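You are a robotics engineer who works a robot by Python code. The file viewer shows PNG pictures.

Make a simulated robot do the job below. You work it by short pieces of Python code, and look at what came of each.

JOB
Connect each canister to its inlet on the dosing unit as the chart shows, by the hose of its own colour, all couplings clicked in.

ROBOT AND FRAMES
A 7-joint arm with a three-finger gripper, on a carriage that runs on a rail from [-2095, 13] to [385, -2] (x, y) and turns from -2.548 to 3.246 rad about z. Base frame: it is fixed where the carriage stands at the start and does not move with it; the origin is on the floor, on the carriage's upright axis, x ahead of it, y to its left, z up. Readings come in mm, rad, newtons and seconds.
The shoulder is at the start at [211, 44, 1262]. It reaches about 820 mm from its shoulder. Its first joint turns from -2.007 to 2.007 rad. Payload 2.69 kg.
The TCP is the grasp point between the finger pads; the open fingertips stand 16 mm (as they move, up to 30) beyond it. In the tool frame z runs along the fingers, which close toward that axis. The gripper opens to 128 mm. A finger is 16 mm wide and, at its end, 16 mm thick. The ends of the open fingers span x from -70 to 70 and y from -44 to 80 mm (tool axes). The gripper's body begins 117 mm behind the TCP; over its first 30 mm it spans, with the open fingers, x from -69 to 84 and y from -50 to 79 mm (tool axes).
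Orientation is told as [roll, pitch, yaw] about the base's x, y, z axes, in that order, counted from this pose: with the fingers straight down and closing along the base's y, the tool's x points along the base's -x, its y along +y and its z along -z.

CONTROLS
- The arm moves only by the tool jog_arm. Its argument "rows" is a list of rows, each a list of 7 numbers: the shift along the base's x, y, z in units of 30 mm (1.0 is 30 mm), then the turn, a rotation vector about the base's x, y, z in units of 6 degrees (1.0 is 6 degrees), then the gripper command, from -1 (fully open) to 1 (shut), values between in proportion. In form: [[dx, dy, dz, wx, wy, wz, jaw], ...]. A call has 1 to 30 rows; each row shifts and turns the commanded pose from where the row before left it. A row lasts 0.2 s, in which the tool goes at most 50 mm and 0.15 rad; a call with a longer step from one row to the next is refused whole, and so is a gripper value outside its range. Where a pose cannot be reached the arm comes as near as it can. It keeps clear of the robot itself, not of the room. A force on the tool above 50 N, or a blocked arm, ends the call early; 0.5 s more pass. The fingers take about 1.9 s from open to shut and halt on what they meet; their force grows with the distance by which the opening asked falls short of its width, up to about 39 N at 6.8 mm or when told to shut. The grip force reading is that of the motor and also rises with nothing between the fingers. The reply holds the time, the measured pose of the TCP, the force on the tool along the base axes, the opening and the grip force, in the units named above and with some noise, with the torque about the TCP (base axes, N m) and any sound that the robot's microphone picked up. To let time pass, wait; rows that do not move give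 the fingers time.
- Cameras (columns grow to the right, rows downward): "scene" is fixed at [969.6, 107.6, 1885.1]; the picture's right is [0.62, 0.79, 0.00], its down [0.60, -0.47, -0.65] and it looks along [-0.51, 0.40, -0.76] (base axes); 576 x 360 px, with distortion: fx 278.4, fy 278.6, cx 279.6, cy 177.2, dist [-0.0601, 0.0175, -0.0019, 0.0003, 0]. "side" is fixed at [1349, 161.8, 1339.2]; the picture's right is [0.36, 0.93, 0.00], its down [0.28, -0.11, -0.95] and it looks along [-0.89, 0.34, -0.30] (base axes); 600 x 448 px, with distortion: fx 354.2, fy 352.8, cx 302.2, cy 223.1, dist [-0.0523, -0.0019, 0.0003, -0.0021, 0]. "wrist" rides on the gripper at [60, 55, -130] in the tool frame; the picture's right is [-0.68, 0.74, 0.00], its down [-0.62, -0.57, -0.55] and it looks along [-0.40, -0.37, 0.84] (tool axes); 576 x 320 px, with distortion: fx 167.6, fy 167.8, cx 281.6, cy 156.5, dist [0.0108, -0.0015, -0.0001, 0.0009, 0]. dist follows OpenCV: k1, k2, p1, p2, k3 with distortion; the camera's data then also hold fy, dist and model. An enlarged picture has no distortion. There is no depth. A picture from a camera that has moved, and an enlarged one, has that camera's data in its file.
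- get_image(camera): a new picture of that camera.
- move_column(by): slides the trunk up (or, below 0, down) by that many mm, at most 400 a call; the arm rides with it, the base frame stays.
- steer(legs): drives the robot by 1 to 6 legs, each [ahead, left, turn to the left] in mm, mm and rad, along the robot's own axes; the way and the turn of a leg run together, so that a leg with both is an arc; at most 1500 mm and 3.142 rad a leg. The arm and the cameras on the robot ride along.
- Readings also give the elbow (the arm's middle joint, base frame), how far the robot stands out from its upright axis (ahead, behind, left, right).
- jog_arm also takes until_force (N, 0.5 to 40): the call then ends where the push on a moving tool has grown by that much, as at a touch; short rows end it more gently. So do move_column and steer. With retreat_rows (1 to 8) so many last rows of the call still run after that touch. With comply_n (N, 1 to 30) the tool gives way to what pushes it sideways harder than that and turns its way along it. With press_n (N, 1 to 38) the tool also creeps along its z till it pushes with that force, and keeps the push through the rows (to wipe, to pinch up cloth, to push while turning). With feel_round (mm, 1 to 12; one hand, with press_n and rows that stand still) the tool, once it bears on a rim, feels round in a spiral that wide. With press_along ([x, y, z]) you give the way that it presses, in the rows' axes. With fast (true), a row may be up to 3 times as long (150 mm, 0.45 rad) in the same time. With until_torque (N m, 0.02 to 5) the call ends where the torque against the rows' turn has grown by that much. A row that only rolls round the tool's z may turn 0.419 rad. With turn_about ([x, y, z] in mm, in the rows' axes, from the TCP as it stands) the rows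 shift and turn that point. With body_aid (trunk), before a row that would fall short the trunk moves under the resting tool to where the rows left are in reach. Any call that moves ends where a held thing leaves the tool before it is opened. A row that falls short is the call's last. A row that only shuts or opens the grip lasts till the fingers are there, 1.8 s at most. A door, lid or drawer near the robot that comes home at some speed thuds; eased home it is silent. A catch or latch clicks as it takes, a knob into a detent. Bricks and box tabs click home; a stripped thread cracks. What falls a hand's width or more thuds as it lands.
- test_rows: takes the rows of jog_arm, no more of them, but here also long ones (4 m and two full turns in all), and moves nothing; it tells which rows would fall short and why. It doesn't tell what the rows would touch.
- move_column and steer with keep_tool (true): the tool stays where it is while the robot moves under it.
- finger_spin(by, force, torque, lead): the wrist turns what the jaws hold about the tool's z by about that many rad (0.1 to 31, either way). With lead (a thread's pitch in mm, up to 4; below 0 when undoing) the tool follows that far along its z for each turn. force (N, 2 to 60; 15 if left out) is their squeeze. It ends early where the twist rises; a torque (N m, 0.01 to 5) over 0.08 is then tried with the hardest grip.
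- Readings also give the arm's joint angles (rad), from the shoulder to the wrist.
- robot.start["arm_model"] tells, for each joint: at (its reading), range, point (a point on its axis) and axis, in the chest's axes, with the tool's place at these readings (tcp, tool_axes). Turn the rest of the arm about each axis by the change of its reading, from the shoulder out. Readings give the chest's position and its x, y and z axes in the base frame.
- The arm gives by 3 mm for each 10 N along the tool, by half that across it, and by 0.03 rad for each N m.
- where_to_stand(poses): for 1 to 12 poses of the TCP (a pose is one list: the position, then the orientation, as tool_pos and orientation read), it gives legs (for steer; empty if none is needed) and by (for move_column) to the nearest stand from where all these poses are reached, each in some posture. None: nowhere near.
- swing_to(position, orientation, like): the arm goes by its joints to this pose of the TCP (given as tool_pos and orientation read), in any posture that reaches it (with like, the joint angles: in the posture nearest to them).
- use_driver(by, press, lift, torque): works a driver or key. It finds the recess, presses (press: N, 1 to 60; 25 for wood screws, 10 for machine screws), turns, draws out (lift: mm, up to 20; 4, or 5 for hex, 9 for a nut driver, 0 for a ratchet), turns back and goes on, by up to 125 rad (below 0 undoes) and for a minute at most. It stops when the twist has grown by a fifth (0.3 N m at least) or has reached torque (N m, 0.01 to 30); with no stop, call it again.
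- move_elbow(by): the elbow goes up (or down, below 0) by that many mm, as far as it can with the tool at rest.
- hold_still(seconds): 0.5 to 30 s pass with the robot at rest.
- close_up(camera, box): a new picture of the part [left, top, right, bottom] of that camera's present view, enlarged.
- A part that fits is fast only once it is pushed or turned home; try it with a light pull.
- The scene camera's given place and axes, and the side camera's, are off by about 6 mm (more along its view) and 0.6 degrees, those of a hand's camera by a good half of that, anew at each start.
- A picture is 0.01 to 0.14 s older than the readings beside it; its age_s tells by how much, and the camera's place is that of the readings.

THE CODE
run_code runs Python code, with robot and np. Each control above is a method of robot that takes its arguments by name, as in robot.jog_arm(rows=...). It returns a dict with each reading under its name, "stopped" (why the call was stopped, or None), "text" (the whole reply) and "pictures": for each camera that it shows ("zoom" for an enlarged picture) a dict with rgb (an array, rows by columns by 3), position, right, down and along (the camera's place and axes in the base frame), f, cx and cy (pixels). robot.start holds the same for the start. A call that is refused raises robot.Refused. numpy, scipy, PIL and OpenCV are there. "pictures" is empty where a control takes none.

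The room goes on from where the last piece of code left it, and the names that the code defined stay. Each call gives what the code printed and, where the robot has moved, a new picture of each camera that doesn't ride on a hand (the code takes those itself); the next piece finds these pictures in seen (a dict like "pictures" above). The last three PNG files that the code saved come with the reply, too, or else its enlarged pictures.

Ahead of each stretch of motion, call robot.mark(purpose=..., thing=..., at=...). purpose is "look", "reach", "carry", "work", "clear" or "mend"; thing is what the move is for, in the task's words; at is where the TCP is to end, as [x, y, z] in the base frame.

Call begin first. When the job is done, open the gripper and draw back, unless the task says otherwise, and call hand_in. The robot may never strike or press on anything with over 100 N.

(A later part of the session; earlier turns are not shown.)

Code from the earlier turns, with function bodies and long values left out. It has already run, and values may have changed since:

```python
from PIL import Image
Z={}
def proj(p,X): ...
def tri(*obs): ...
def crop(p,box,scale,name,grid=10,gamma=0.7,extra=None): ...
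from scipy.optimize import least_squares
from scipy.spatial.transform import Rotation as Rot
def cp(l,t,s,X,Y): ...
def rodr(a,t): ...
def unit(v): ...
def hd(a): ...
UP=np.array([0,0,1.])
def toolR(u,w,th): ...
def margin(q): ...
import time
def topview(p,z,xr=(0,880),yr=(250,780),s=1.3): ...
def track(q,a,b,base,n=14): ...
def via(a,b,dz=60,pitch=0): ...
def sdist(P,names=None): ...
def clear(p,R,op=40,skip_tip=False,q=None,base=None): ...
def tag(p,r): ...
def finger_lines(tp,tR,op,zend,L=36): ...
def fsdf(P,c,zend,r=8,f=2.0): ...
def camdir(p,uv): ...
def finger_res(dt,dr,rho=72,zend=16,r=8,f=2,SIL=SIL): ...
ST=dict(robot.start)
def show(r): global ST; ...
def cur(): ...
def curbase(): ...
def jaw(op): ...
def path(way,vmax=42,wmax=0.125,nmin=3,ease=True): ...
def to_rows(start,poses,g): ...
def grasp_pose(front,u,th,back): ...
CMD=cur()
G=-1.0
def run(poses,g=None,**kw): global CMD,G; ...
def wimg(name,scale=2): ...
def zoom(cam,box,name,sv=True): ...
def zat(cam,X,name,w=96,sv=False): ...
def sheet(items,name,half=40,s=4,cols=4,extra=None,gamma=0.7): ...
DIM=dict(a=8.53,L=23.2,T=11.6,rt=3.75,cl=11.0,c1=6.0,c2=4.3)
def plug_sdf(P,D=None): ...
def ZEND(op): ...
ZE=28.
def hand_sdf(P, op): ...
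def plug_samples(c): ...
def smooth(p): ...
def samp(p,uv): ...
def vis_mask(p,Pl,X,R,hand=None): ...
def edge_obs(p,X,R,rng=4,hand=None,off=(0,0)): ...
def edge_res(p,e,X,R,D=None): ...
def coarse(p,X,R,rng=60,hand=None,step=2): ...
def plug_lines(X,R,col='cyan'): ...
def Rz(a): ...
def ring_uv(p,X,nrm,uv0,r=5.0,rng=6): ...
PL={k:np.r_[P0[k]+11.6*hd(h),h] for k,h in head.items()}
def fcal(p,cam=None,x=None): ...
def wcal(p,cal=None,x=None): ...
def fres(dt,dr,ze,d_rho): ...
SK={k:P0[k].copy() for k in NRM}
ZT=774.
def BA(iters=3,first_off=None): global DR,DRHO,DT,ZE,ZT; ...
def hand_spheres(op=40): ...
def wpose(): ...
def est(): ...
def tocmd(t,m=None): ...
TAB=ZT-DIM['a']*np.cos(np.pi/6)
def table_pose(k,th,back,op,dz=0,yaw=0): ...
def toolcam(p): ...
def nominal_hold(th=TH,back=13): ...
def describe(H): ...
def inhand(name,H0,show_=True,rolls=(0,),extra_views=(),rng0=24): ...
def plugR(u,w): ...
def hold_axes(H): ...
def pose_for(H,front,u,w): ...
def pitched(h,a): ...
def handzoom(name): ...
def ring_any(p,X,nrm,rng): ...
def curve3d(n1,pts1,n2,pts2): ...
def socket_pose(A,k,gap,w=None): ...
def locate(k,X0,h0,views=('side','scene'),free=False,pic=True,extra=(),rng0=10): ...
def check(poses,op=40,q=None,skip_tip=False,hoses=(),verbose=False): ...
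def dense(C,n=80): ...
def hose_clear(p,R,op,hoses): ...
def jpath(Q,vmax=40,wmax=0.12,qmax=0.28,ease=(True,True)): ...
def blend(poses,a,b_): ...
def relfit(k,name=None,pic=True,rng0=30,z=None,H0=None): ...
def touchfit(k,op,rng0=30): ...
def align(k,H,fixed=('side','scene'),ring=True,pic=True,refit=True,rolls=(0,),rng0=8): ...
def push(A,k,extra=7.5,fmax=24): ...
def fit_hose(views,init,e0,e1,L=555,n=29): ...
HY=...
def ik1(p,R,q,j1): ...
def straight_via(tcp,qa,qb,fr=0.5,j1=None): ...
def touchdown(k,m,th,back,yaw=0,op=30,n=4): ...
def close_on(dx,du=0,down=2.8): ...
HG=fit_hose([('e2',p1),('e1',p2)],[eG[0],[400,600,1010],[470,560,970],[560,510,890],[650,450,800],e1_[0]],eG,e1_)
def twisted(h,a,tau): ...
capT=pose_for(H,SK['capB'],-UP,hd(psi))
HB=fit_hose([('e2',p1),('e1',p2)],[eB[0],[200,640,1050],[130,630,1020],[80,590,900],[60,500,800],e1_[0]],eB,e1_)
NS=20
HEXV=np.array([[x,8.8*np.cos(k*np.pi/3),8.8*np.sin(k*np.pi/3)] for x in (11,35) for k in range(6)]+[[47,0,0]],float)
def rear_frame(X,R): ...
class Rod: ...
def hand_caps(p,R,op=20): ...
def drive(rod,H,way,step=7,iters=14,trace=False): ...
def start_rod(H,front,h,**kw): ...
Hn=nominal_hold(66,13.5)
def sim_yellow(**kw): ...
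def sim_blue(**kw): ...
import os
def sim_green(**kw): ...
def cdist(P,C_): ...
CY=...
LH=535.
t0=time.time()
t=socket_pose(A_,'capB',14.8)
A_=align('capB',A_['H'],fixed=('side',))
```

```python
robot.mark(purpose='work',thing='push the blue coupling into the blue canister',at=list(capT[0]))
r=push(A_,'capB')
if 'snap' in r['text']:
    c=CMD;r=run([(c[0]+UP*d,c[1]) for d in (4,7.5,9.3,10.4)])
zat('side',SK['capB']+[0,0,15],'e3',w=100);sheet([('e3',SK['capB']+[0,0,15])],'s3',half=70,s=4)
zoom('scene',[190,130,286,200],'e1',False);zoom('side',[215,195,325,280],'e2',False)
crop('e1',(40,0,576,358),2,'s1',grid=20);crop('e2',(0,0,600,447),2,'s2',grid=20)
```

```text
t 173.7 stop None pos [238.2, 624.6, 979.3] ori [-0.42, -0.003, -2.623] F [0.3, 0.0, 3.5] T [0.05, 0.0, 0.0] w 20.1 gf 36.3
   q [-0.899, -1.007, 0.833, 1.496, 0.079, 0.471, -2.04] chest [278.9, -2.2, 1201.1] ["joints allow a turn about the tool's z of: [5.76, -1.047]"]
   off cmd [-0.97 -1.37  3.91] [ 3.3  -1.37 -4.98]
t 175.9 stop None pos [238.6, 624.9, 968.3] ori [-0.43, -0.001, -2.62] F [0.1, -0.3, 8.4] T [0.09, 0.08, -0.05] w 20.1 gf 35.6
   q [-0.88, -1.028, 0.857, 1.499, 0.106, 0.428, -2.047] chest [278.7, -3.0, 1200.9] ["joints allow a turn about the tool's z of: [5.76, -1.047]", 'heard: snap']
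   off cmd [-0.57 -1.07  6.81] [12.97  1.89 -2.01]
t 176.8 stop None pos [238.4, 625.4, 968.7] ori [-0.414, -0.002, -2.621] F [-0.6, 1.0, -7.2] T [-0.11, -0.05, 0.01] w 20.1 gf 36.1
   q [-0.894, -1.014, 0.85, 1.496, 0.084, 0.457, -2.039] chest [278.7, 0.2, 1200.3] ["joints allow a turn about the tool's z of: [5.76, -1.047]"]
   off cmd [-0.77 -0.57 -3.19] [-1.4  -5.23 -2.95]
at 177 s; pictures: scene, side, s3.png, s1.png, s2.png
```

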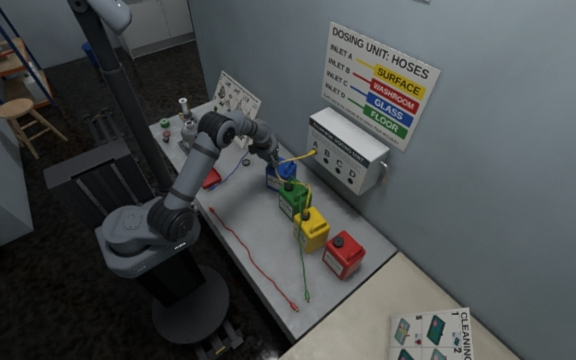

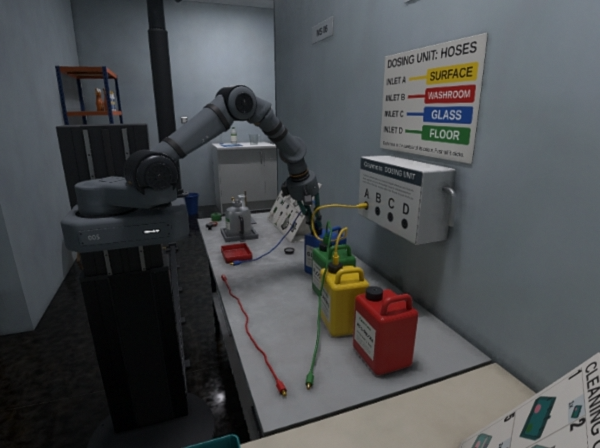

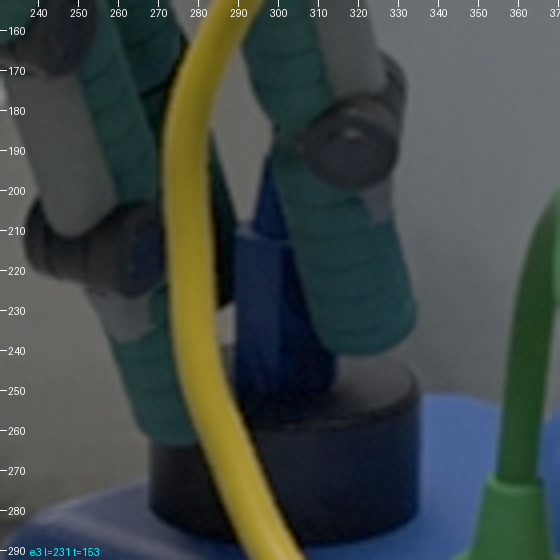

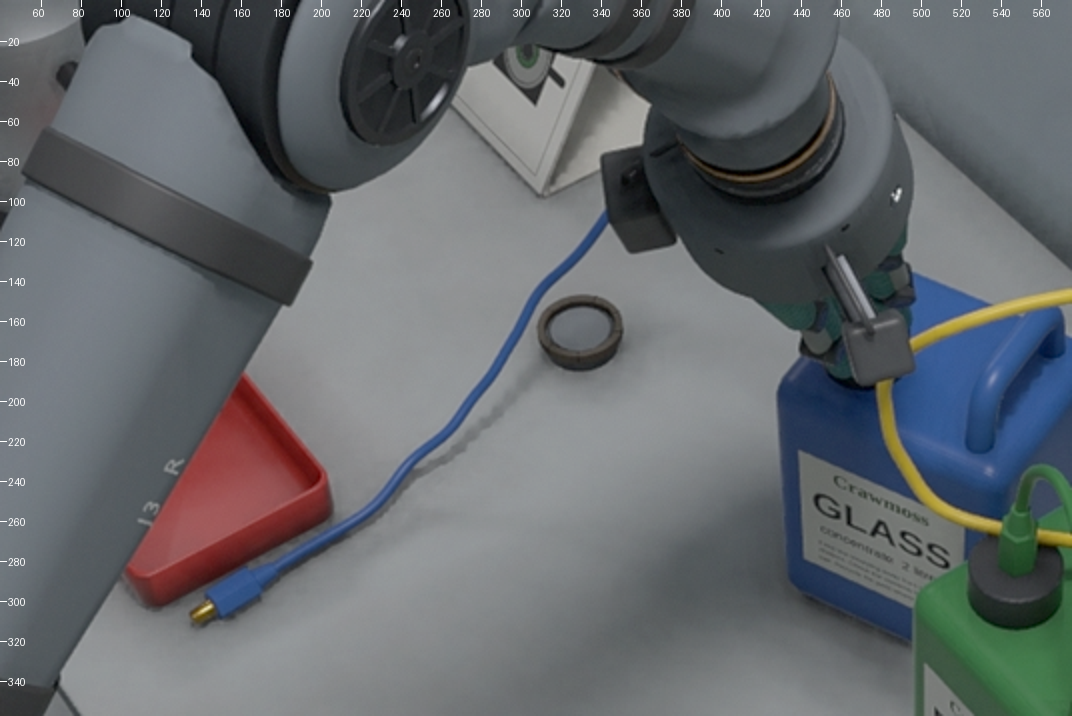

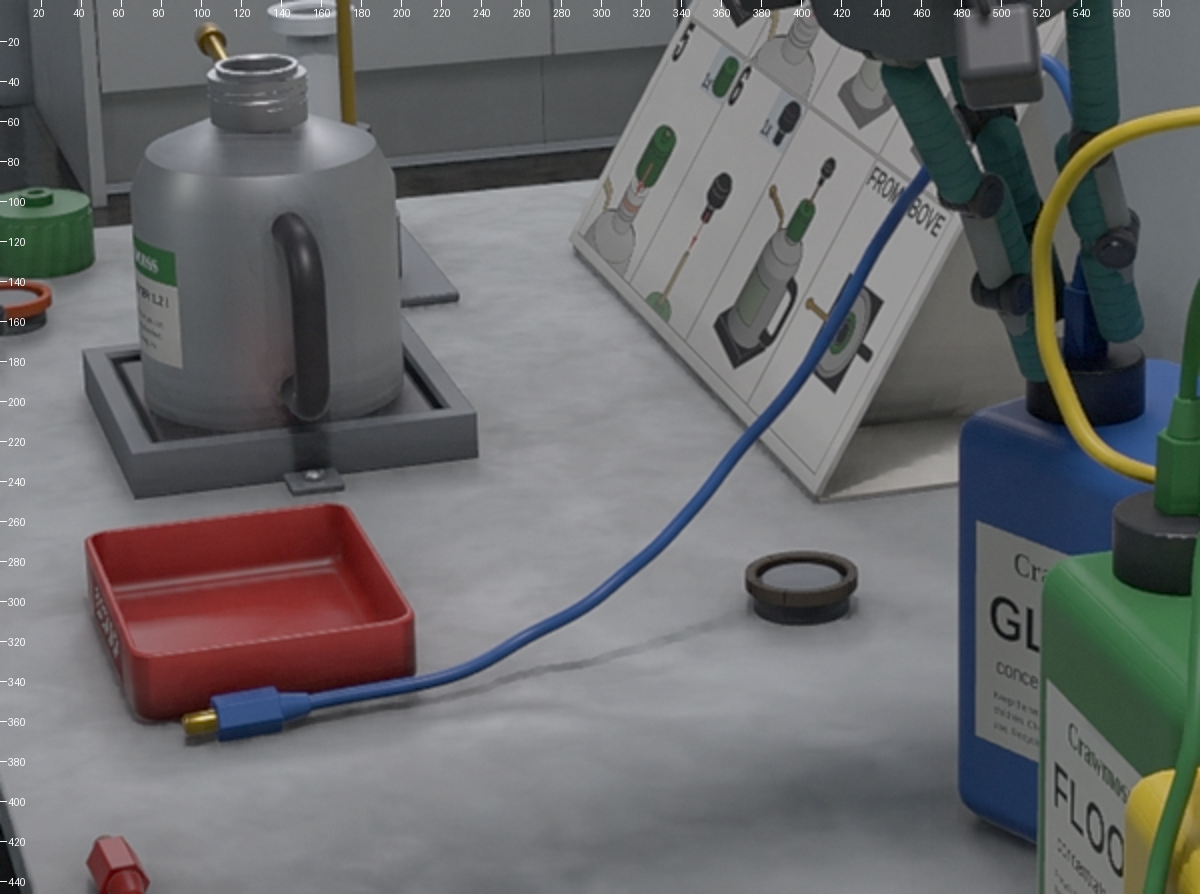

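```python
p1=[cp(0,0,2,*v) for v in [(1050,62),(920,180),(875,250),(835,325),(780,405),(725,468),(660,542),(590,602),(520,637),(455,673),(380,688)]]
p2=[cp(40,0,2,*v) for v in [(603,218),(570,258),(537,295),(512,340),(482,388),(445,435),(410,463),(372,508),(320,539)]]
eB=(SK['capB']+[0,0,35],UP);PL['B2'][:3]=[54,359,ZT];u=hd(PL['B2'][3]);e1_=(PL['B2'][:3]-35*u,-u)
HB=fit_hose([('e2',p1),('e1',p2)],[eB[0],[200,640,1020],[130,630,1000],[70,590,890],[45,500,790],e1_[0]],eB,e1_,L=540);print(HB.round()[14:])
hp=dense(HB,300);i=np.abs(hp[:,1]-480).argmin();hc=hp[i];print(hc,unit(hp[i+5]-hp[i-5]))
Rv=toolR(hd(302),UP,0)
cage=(np.array([hc[0]+4,hc[1],TAB+5+ZE]),Rv)
c0=(CMD[0]-UP*3,CMD[1]);ret=(c0[0]-c0[1][:,2]*50,c0[1])
pre=(cage[0]+UP*42,Rv)
ps=path([c0,ret,(np.array([150,510,960.]),toolR(hd(302),UP,-8)),(pre[0]+[8,0,45],Rv),pre],vmax=38);check(ps,40,hoses=[HY,HB[3:]]);tr=robot.test_rows(rows=to_rows(c0,ps+[cage],jaw(30)))['text'];print(tr)
if tr.startswith('every'):
    robot.mark(purpose='clear',thing='blue coupling on the blue canister',at=list(ret[0]))
    r=run([c0,c0],[G,jaw(30)])
    robot.mark(purpose='reach',thing='blue hose behind its free coupling',at=list(cage[0]))
    r=run(ps,np.r_[[jaw(30)]*3,np.linspace(jaw(34),jaw(46),4),[jaw(46)]*(len(ps)-7)])
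    p=wimg('w13');crop(p,(130,30,430,270),4,'w13',grid=50,extra=[(HB,'cyan')]+[([p['tp']+p['tR']@np.r_[(hd(a)*31+8*hd(t))[:2],ZE+42] for t in range(0,361,20)],'red') for a in (90,210,330)])
    zoom('side',[215,195,325,280],'s2')
```

```text
cost 22.2
[[ 54. 608. 896.]
 [ 48. 601. 880.]
 [ 42. 591. 864.]
 [ 37. 580. 849.]
 [ 35. 567. 834.]
 [ 35. 554. 820.]
 [ 36. 540. 807.]
 [ 38. 524. 796.]
 [ 40. 507. 786.]
 [ 41. 489. 780.]
 [ 44. 471. 774.]
 [ 47. 452. 769.]
 [ 48. 433. 768.]
 [ 50. 413. 767.]
 [ 52. 394. 766.]]
[ 42.63 479.44 776.6 ] [ 0.14 -0.94 -0.3 ]
n 13 clear (21, 'cB', 'tip') ikerr 0.0 margin 0.52 [-1.43 -0.91  1.18  1.29 -0.2   0.77 -1.56] hose [19, 18, 26, 34, 48, 66, 76, 72, 68, 54, 35, 19, 16]
every row is in reach
t 180.2 stop None pos [238.5, 625.5, 969.5] ori [-0.421, -0.001, -2.621] F [0.4, -0.1, -0.7] T [0.01, 0.01, 0.01] w 30.0 gf 0.0
   q [-0.892, -1.016, 0.852, 1.494, 0.086, 0.45, -2.04] chest [277.9, -1.8, 1201.2] ["joints allow a turn about the tool's z of: [5.76, -1.047]"]
   off cmd [-0.67 -0.47  0.61] [ 5.17 -2.6  -2.98]
t 183.2 stop None pos [46.3, 474.5, 836.7] ori [-0.003, -0.001, -2.583] F [0.3, 0.1, -0.2] T [0.01, 0.03, -0.01] w 45.8 gf 0.1
   q [-1.415, -0.934, 1.185, 1.286, -0.204, 0.777, -1.553] chest [278.0, -1.6, 1201.2] ["joints allow a turn about the tool's z of: [4.538, -1.396]"]
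   off cmd [-0.33 -4.94  1.88] [2.01 2.44 0.09]
at 183 s; pictures: scene, side, w13.png, s2.png
```

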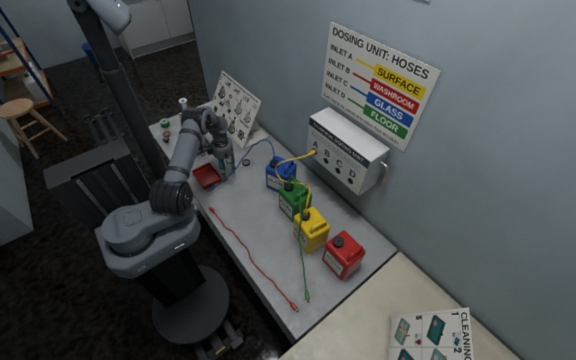

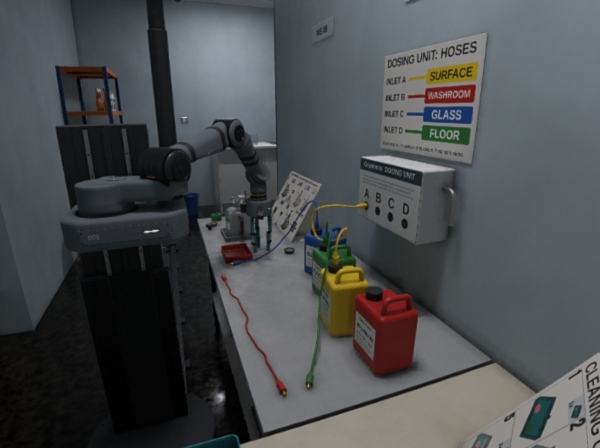

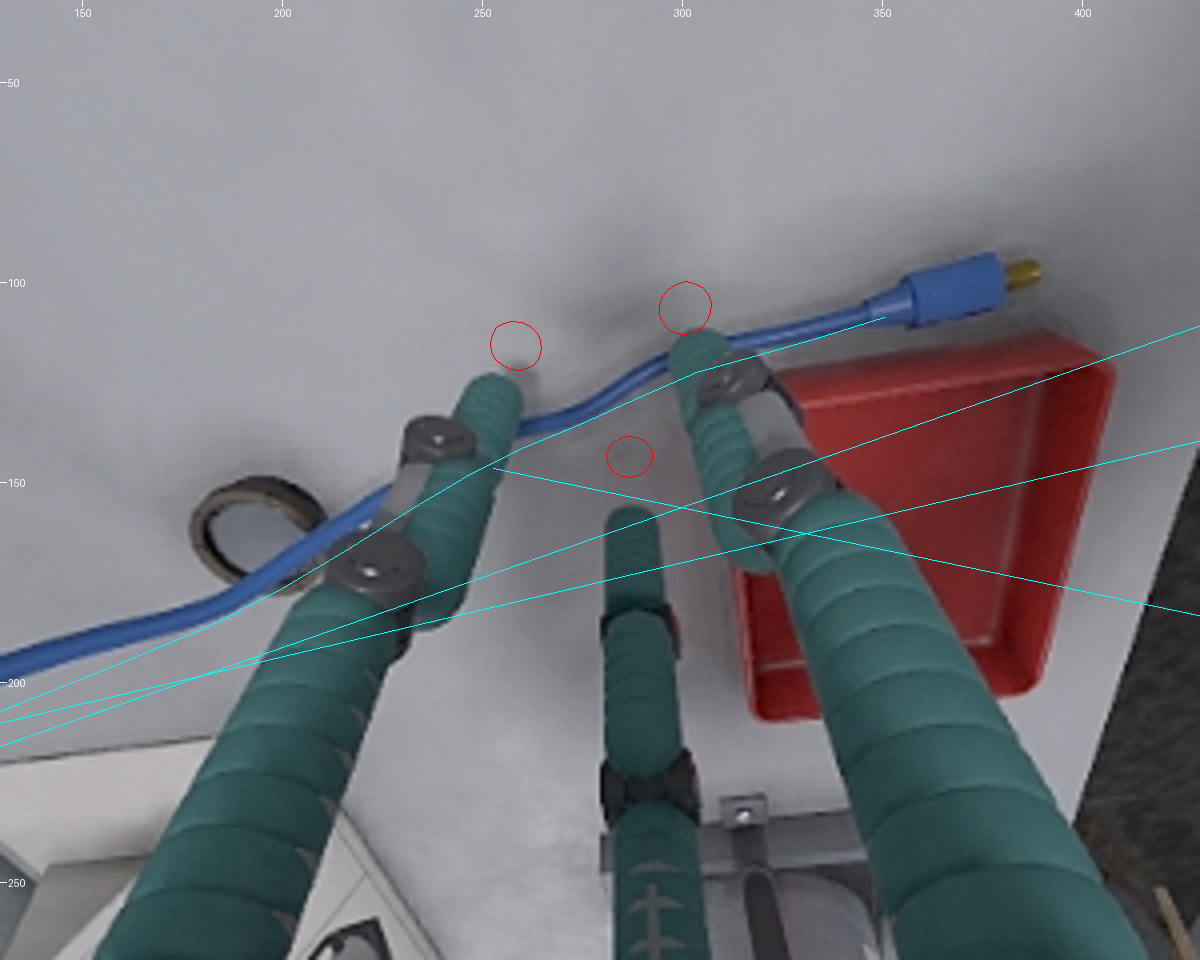

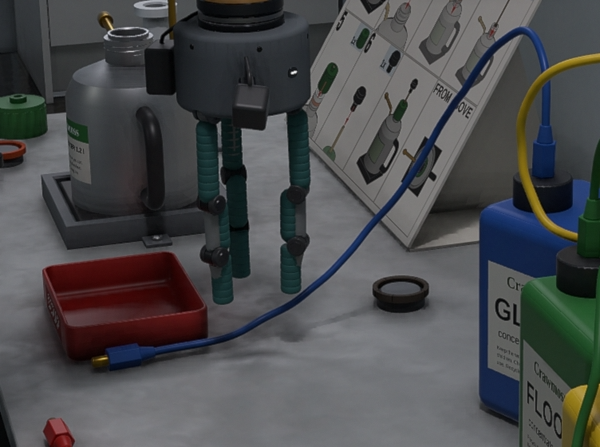

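```python
c=CMD;lo=(c[0]+[4,4,-43],c[1])
ps=path([c,lo],vmax=14);r=run(ps,np.r_[[G]*(len(ps)-1),jaw(36)])
r=run([lo],jaw(17))
robot.mark(purpose='carry',thing='blue hose, its free coupling clear of the tray',at=list(lo[0]+[65,-8,2]))
r=run(path([lo,(lo[0]+[65,-8,2],rodr(UP,np.radians(-4))@lo[1])],vmax=13))
wimg('w13');zoom('side',[215,195,325,280],'s2');zoom('scene',[190,150,286,220],'s3')
```

```text
t 184.8 stop None pos [49.6, 483.2, 794.4] ori [-0.001, -0.001, -2.583] F [0.5, 0.5, -1.1] T [0.01, -0.05, -0.01] w 36.1 gf 0.0
   q [-1.438, -0.89, 1.307, 1.21, -0.188, 0.724, -1.562] chest [277.9, -1.7, 1201.2] ["joints allow a turn about the tool's z of: [4.538, -1.396]"]
   off cmd [-1.03 -0.24  2.58] [0.32 1.38 0.09]
t 190.0 stop None pos [49.6, 483.2, 794.5] ori [-0.001, -0.001, -2.583] F [1.0, 0.3, 0.5] T [-0.01, 0.0, -0.01] w 17.0 gf 0.2
   q [-1.438, -0.89, 1.306, 1.211, -0.188, 0.724, -1.56] chest [277.9, -1.6, 1201.2] ['mean force: [-0.03, 0.0, -0.01]', "joints allow a turn about the tool's z of: [4.538, -1.396]"]
   off cmd [-1.03 -0.24  2.68] [0.32 1.38 0.09]
t 192.0 stop None pos [115.1, 472.8, 793.5] ori [-0.004, 0.004, -2.653] F [-0.4, -0.7, -0.4] T [0.0, -0.03, 0.0] w 17.0 gf 0.0
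   q [-1.253, -1.018, 1.237, 1.41, -0.152, 0.571, -1.499] chest [277.9, -1.6, 1201.2] ["joints allow a turn about the tool's z of: [4.538, -1.396]"]
   off cmd [-0.53 -2.64 -0.32] [ 5.41 -1.65 -0.09]
at 192 s; pictures: scene, side, w13.png, s2.png, s3.png
```

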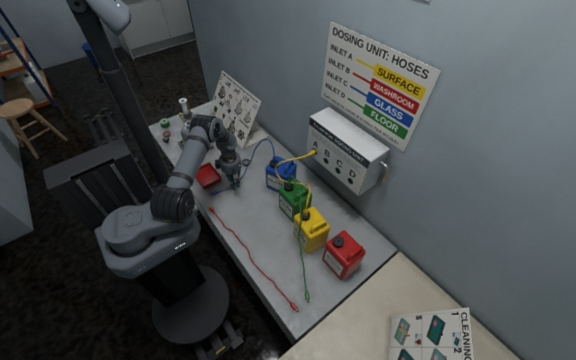

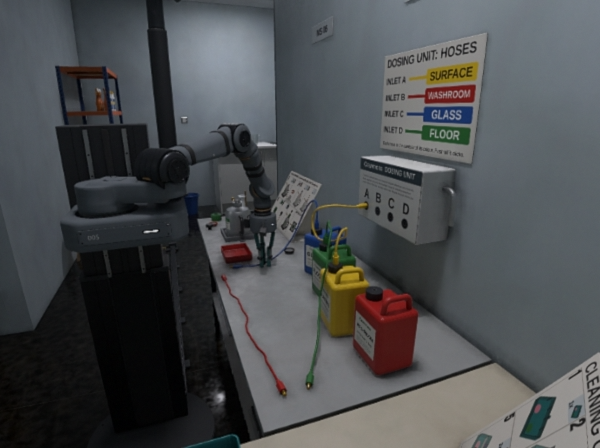

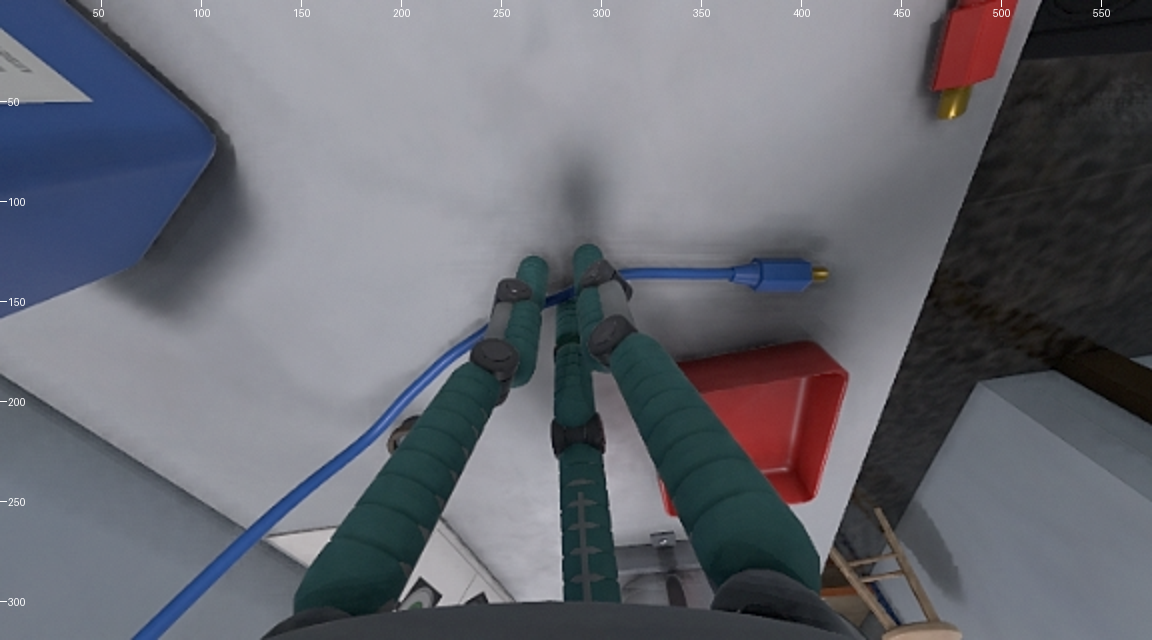

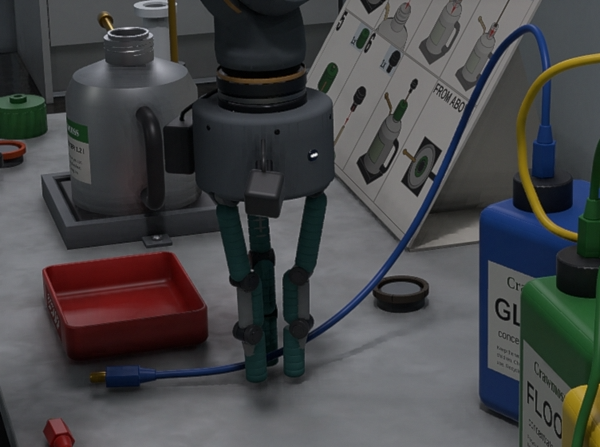

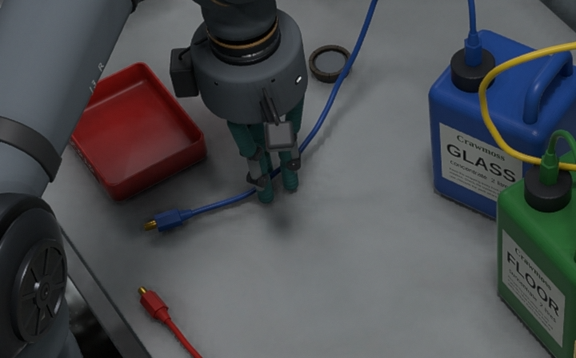

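```python
fr=tri(('s2',(107,376)),('s3',(158,223)))[0];re=tri(('s2',(155,374)),('s3',(191,213)))[0]
h=np.degrees(np.arctan2(*(fr-re)[1::-1]));print(fr,re,h)
locate('B2',[fr[0],fr[1],ZT],h,rng0=6);PL['B2'][2]=ZT
h0=PL['B2'][3];PL['B2'][3]=-88;gB2=table_pose('B2',36,15,30);PL['B2'][3]=h0;print(gB2[0],clear(*gB2,30,True),hose_clear(*gB2,30,[HB[:22]]))
pre=(gB2[0]+UP*26+[0,8,0],gB2[1])
ps=path([CMD,(CMD[0]+[-8,-6,34],toolR(hd(294),UP,5)),pre],vmax=25,wmax=0.12);check(ps,30);tr=robot.test_rows(rows=to_rows(CMD,ps+[gB2],jaw(30)))['text'];print(tr)
if tr.startswith('every'):
    robot.mark(purpose='reach',thing='blue hose, free coupling',at=list(gB2[0]))
    r=run(ps,jaw(30))
    wimg('w13');zoom('side',[215,195,325,280],'s2')
```

```text
[ 86.76 354.14 767.92] [ 95.38 387.17 767.63] -104.62399204555001
B2 [ 85.4  353.04 766.82] heading -105.3 pitch -0.1 roll -0.0 inl 0.8 [91, 98]
[ 84.64 374.94 792.84] [(58, 'tray', 'link'), (84, 'table', 'link'), (117, 'cB', 'wr')] 48.428551363633375
n 10 clear (13, 'table', 'tip') ikerr 0.0 margin 0.32 [-1.63 -0.51  1.44  1.01 -0.12  1.5  -1.66] hose []
every row is in reach
t 194.4 stop None pos [86.4, 380.6, 820.4] ori [0.625, -0.002, -3.105] F [0.3, 0.0, -0.1] T [0.04, 0.01, 0.02] w 30.1 gf 0.1
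   q [-1.62, -0.525, 1.435, 1.019, -0.113, 1.492, -1.656] chest [278.0, -1.5, 1201.2] ["joints allow a turn about the tool's z of: [4.712, -1.222]"]
   off cmd [ 1.76 -2.34  1.56] [3.24 2.12 1.68]
at 195 s; pictures: scene, side, lo.png, w13.png, s2.png
```

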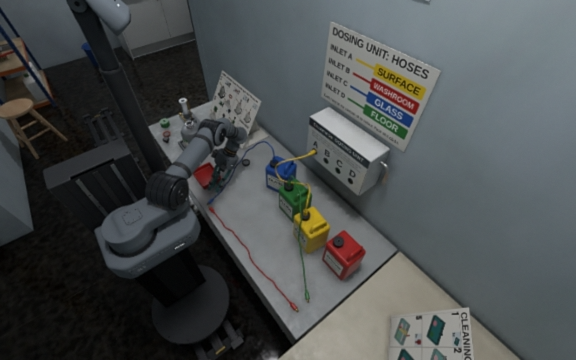

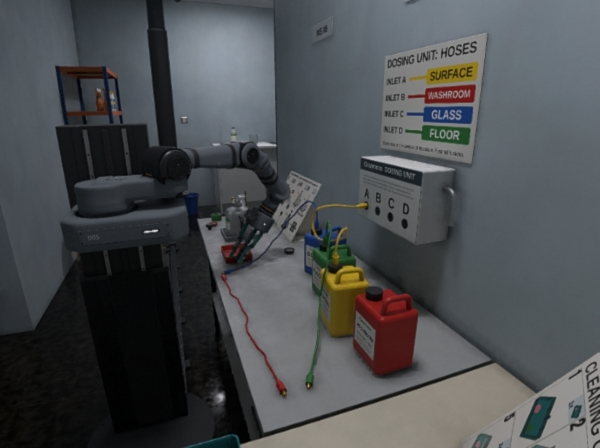

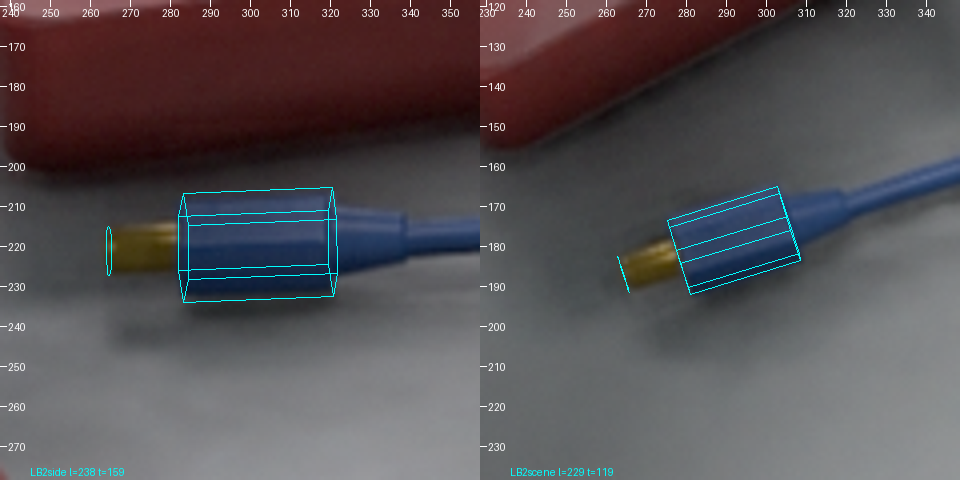

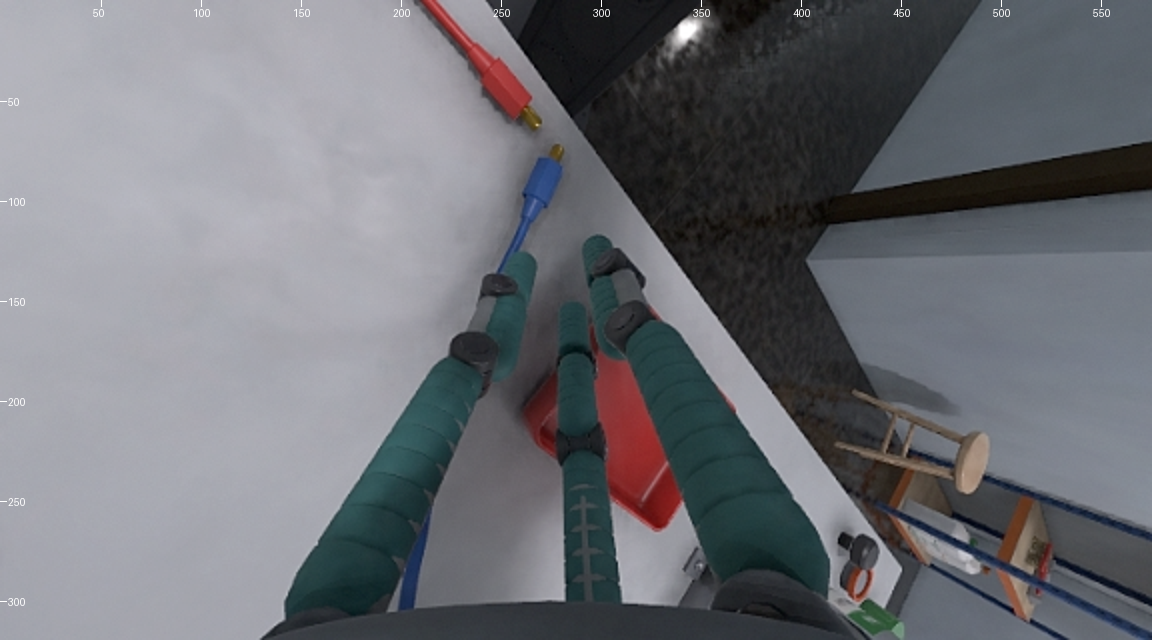

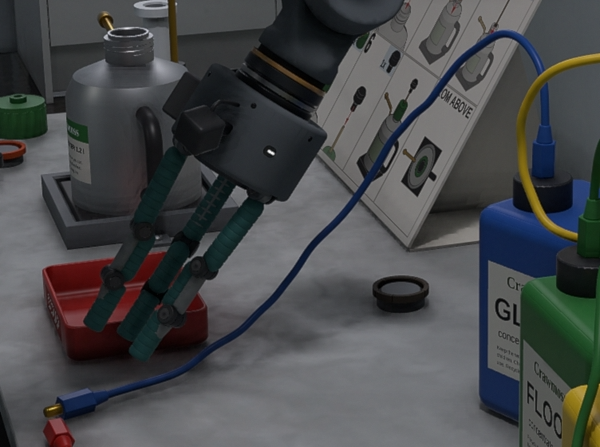

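```python
p=Z['w13'];fr=tri(('s2',(60,408)),('w13',(276.5,80)))[0];re=tri(('s2',(107,394)),('w13',(264,110)))[0]
h=np.degrees(np.arctan2(*(fr-re)[1::-1]));print(fr,re,h)
zat('scene',fr,'e4',w=96);sheet([('e4',fr)],'s3',half=80,s=4)
def fit_free(k,X,R,views,rng0=12,rolls=(0,15,30,-15),zprior=None):
    """six-axis pose of a coupling; the first view is the hand camera, the others may be shifted"""
    best=None;X0,R0=np.array(X,float),R;hand=(*est(),ST['gripper_width'])
    for ro in rolls:
        X,R=X0.copy(),R0@rodr([1,0,0],np.radians(ro));sh=np.zeros(3)
        for it,rng in enumerate((7,5,4,3,2.5)):
            XS=[X+(sh if v['cam']=='wrist' else 0) for v in views]
            ev=[edge_obs(v,x_,R,rng,hand=None if v['cam']=='wrist' else hand,off=coarse(v,x_,R,rng0*(3 if v['cam']=='wrist' else 1),None if v['cam']=='wrist' else hand,2 if v['cam']=='wrist' else 1) if it==0 else (0,0)) for v,x_ in zip(views,XS)];Pv=[e['f'](DIM)[0][e['m']] for e in ev]
            def fn(x):
                X2=X+x[:3];R2=Rot.from_rotvec(x[3:6]/20).as_matrix()@R;s2=sh+x[6:]
                o=[((proj(v,P@R2.T+X2+(s2 if v['cam']=='wrist' else 0))-e['uv'])*e['n']).sum(1)*e['w'] for v,e,P in zip(views,ev,Pv)]
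                low=(HEXV[:12]*[-1,1,1]+[11,0,0])@R2[2]+X2[2]
                return np.concatenate(o+[np.tile(s2/[4,4,1.2],3),np.tile((low.min()-TAB)/0.5,4)])
            s=least_squares(fn,np.zeros(9),loss='soft_l1');X=X+s.x[:3];R=Rot.from_rotvec(s.x[3:6]/20).as_matrix()@R;sh=sh+s.x[6:]
        sc=(np.abs(s.fun)<.6).sum()
        if best is None or sc>best[0]: best=(sc,X,R,sh,len(s.fun))
    sc,X,R,sh,n=best;h=np.degrees(np.arctan2(R[1,0],R[0,0]));print(k,X,'heading %.1f pitch %.1f roll %.1f'%(h,np.degrees(np.arcsin(R[2,0])),np.degrees(np.arcsin(R[2,1]))),'hand-camera shift',sh,'inl',sc,n)
    ims=[]
    for v in views:
        x_=X+(sh if v['cam']=='wrist' else 0);uv=proj(v,x_-10*R[:,0]).astype(int);hf,sc_=(100,2) if v['cam']=='wrist' else (50,4);ims.append(crop(v,(uv[0]-hf,uv[1]-hf,uv[0]+hf,uv[1]+hf),sc_,None,grid=0,extra=plug_lines(x_,R)))
    Sx=Image.new('RGB',(400*len(ims),400))
    for i,im in enumerate(ims): Sx.paste(im,(400*i,0))
    Sx.save('lo.png');PL[k]=np.r_[X,h];return X,R,sh
V=[zat('wrist',fr-10*hd(h),'f1',w=104),zat('side',fr,'f2',w=100),Z['e4']]
XB,RB,sh=fit_free('B2',[fr[0],fr[1],ZT],Rz(h),V)
```

```text
[131.27 312.37 768.41] [118.3  348.35 767.6 ] -70.18734810539625
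B2 [125.8  312.91 766.  ] heading -72.2 pitch 0.4 roll 1.8 hand-camera shift [ 4.77  0.57 -1.08] inl 236 304
at 195 s; pictures: s3.png, lo.png
```

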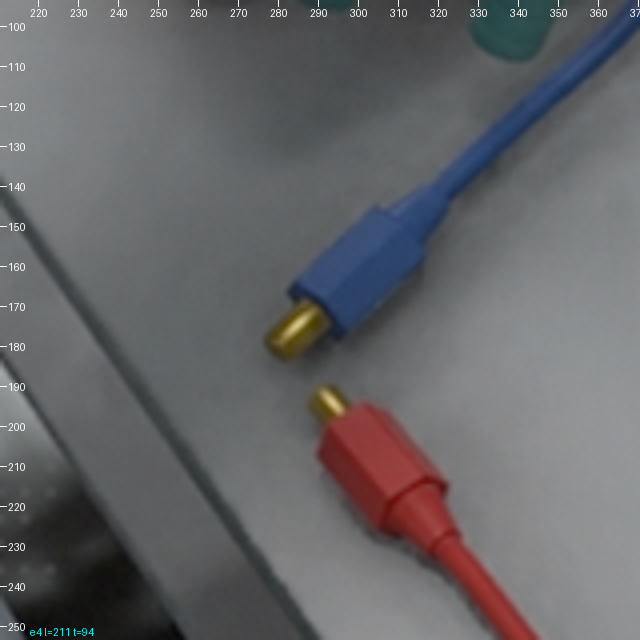

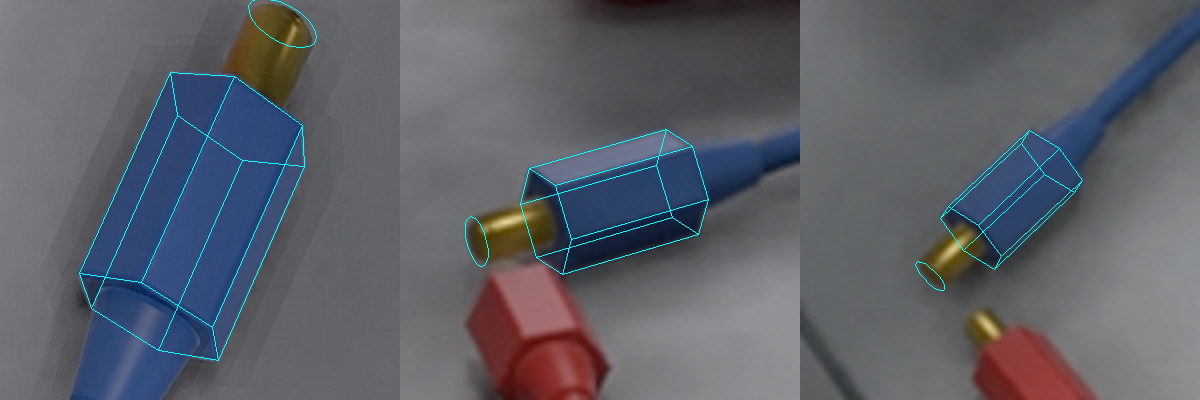

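```python
m=(V[0]['tp']-sh,V[0]['tR']);PL['B2'][2]=ZT
gB2=table_pose('B2',42,17,30);t=tocmd(gB2,m)
ps=path([CMD,(t[0]+UP*15-hd(PL['B2'][3])*3,t[1])],vmax=20);check(ps+[t],30);print(robot.test_rows(rows=to_rows(CMD,ps+[t],G))['text'])
robot.mark(purpose='reach',thing='blue hose, free coupling',at=list(gB2[0]))
r=run(ps)
PL['B2'][:3]+=[sh[0],sh[1],0]
m=relfit('B2')
```

```text
n 6 clear (2, 'table', 'tip') ikerr 0.0 margin 0.28 [-1.68 -0.51  1.55  1.   -0.25  1.56 -1.86] hose []
every row is in reach
t 196.1 stop None pos [117.2, 341.8, 808.2] ori [0.738, -0.001, -2.826] F [1.2, 0.3, 0.0] T [0.01, -0.03, 0.0] w 30.1 gf 0.1
   q [-1.669, -0.527, 1.503, 1.026, -0.258, 1.588, -1.862] chest [277.8, -1.5, 1201.2] ["joints allow a turn about the tool's z of: [4.887, -1.047]"]
   off cmd [-0.26 -1.5   1.13] [-2.63 -3.31  5.45]
B2 seen [129.25 314.13 765.9 ] h -72.1 shift [-1.32  0.65  0.05] dh 0.1 inl 48 76
hold: front [-0.27 -5.99 49.61] tilt 42.4 skew -0.3 roll 0.0 ahead of fingers 33.4 axis at fingers [ -0.1  -30.64]
at 196 s; pictures: scene, side, rel.png
```

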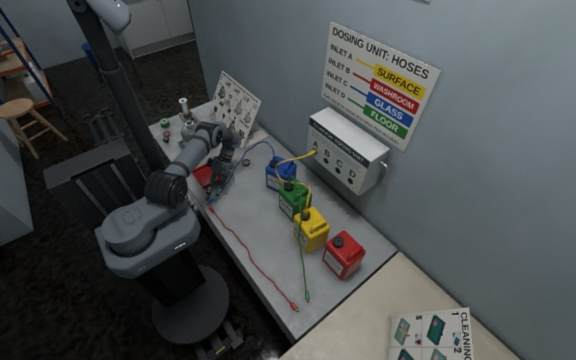

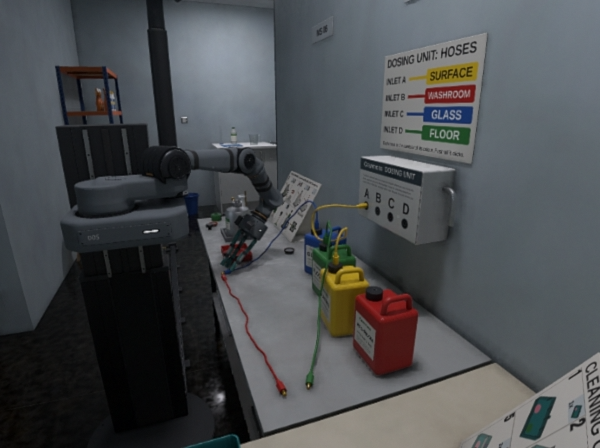

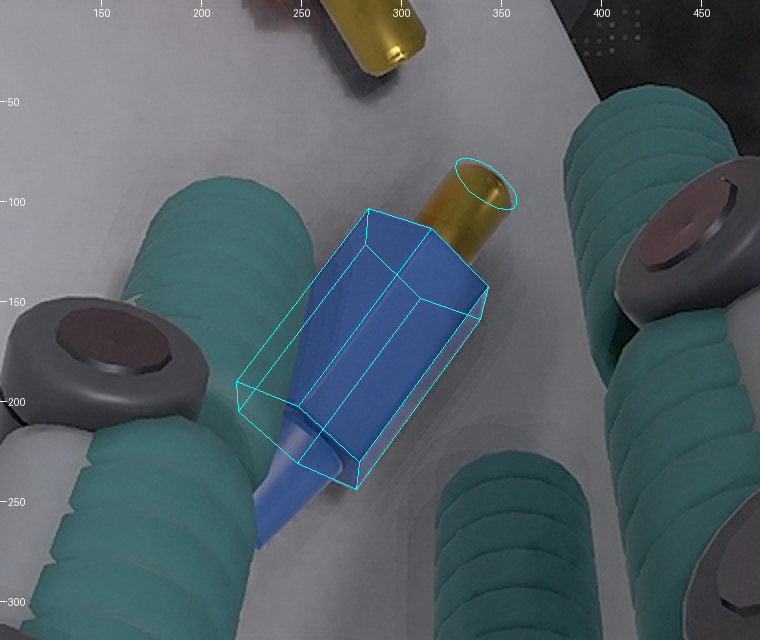

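```python
r=touchdown('B2',m,42,17,n=3)
m=touchfit('B2',30)
```

```text
t 198.2 stop stopped in row 8: the force on the tool changed by as much as was asked; the commanded pose now lies on the row's line, as far along as the tool got pos [118.0, 338.0, 794.9] ori [0.726, 0.0, -2.835] F [0.3, 0.4, 1.1] T [0.02, 0.04, -0.05] w 30.1 gf 0.1
   q [-1.665, -0.536, 1.527, 1.021, -0.237, 1.546, -1.84] chest [277.9, -1.7, 1201.1] ["joints allow a turn about the tool's z of: [4.887, -1.047]", "stopped in row 8: the force on the tool changed by as much as was asked; the commanded pose now lies on the row's line, as far along as the tool got"]
   off cmd [ 0.02 -3.23  7.31] [ 2.2  -2.56  1.47]
tool height read - touch -0.37027623550670796
B2 [128.89 316.04 765.86] h -72.6 inl 54 77
hold: front [ 1.22  1.91 37.3 ] tilt 41.5 skew -0.1 roll -0.1 ahead of fingers 15.4 axis at fingers [ 1.26 -9.63]
at 198 s; pictures: scene, side, rel.png
```

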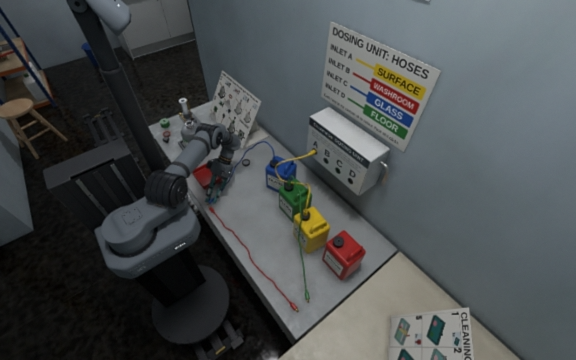

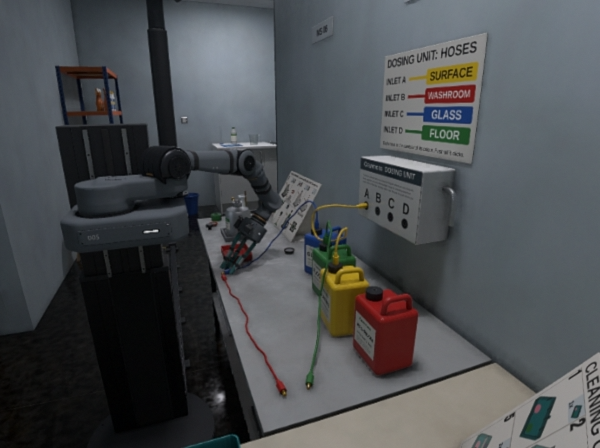

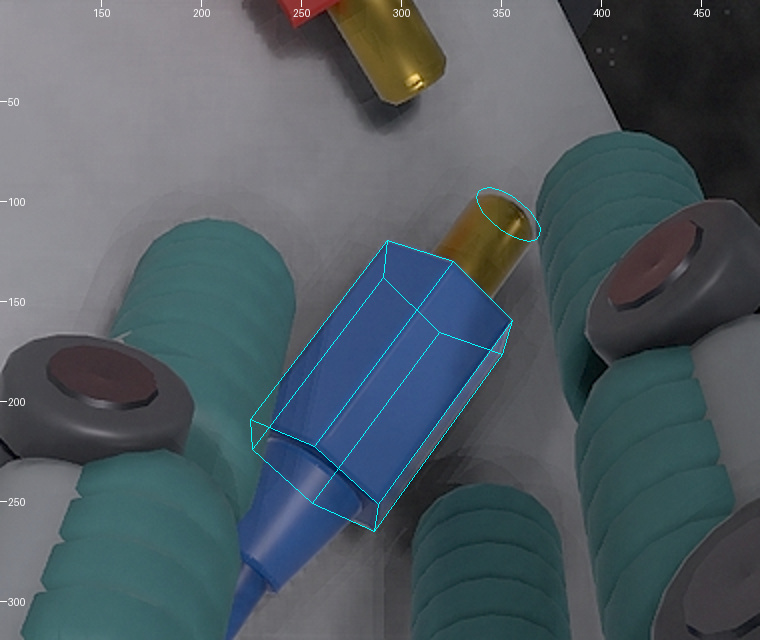

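```python
c=CMD;u=unit(np.r_[c[1][:2,2],0]);s=c[1][:,0]*1.2-u*0.6
r=run([(c[0]+s*0.7,c[1]),(c[0]+s+UP*0.1,c[1]),(c[0]+s+UP*0.2,c[1])],[G,jaw(17.5),jaw(17.5)])
zoom('wrist',[222,105,330,165],'w14',False)
H=inhand('w14',nominal_hold(42,15.5),rolls=(0,-10,10,-20,20,30))
```

```text
t 199.4 stop None pos [118.3, 341.8, 796.2] ori [0.726, 0.0, -2.836] F [-0.6, -0.9, -0.4] T [-0.01, -0.04, 0.01] w 21.2 gf 16.1
   q [-1.663, -0.532, 1.529, 1.018, -0.241, 1.55, -1.841] chest [277.9, -1.6, 1201.2] ["joints allow a turn about the tool's z of: [4.887, -1.047]"]
   off cmd [-0.66  2.87  1.1 ] [-0. -0. -1.]
inliers 38 of 53 sd [0.15 0.21 0.42 0.68 0.53 0.56]
hold: front [-0.22  2.45 39.  ] tilt 41.1 skew -0.6 roll 1.1 ahead of fingers 18.1 axis at fingers [ -0.02 -11.2 ]
at 199 s; pictures: scene, side, s1.png
```

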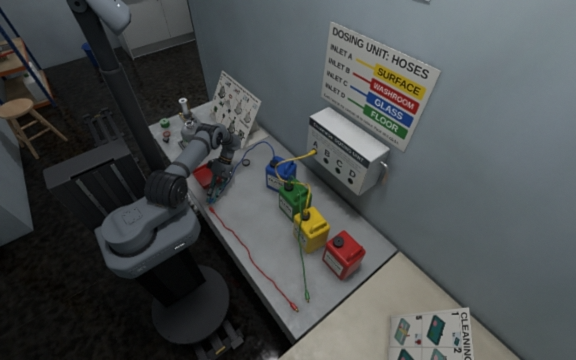

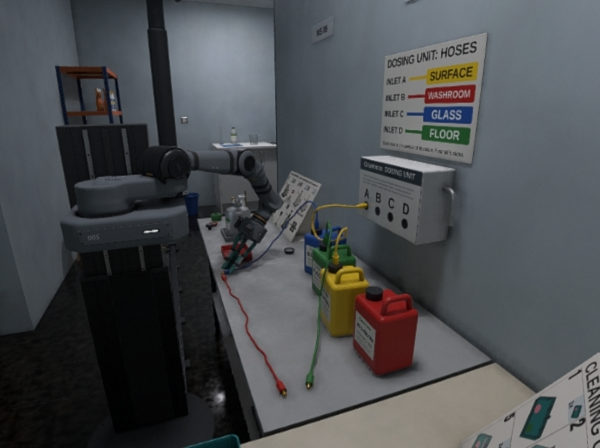

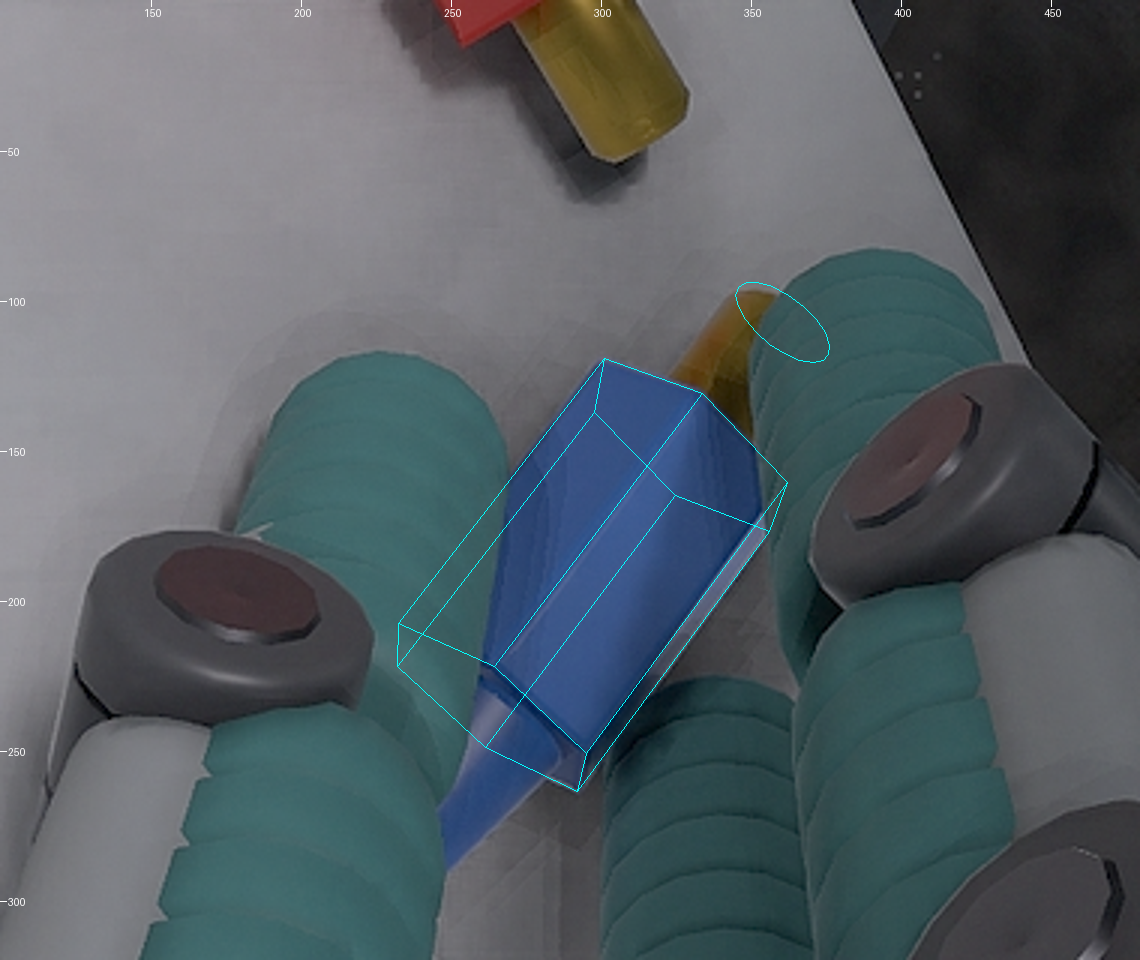

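```python
FP=np.array([0,-9.3,27.0])
def at_fingers(c,h,th): R=toolR(hd(h),UP,th);return np.array(c,float)-R@FP,R
zt=TAB+7.6
way=[CMD,at_fingers([118,342,zt+22],275,43),at_fingers([135,352,zt+28],232,48),at_fingers([150,385,zt+22],200,62),at_fingers([152,390,zt+11],193,69.5)]
ps=path(way,vmax=20,wmax=0.11);check(ps,21,hoses=[HY,HG]);check(ps,21,skip_tip=True);tr=robot.test_rows(rows=to_rows(CMD,ps,G))['text'];print(tr)
if tr.startswith('every'):
    robot.mark(purpose='carry',thing='blue hose, free coupling: turn it and lay it flat in the fingers',at=list(way[-1][0]-UP*11))
    r=run(ps)
    zoom('wrist',[222,105,330,165],'w15',False);H1=inhand('w15',H,rolls=(0,-10,10))
    zoom('side',[200,170,400,340],'s2');wimg('w13')
```

```text
n 19 clear (10, 'table', 'tip') ikerr 0.0 margin 0.31 [-1.09 -0.42  1.71  1.42  0.87  1.44 -1.97] hose [182, 168, 148, 127, 105, 82, 60, 40, 24, 14, 12, 18, 29, 41, 55, 69, 89, 90, 90]
n 19 clear (32, 'table', 'body') ikerr 0.0 margin 0.31 [-1.09 -0.42  1.71  1.42  0.87  1.44 -1.97] hose []
every row is in reach
t 203.7 stop None pos [172.6, 397.7, 795.0] ori [1.208, 0.0, 1.8] F [0.3, 1.2, 0.0] T [0.04, -0.08, 0.04] w 21.2 gf 15.9
   q [-1.084, -0.438, 1.709, 1.408, 0.871, 1.44, -1.958] chest [277.9, -1.7, 1201.2] ["joints allow a turn about the tool's z of: [4.887, -1.047]"]
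   off cmd [-0.87  2.74 -0.  ] [ 1.13 -4.87  2.31]
inliers 40 of 53 sd [0.14 0.17 0.41 0.54 0.44 0.55]
hold: front [-0.09  2.09 39.67] tilt 44.1 skew -0.2 roll -0.6 ahead of fingers 18.1 axis at fingers [ -0.03 -10.92]
at 206 s; pictures: scene, side, s1.png, s2.png, w13.png
```

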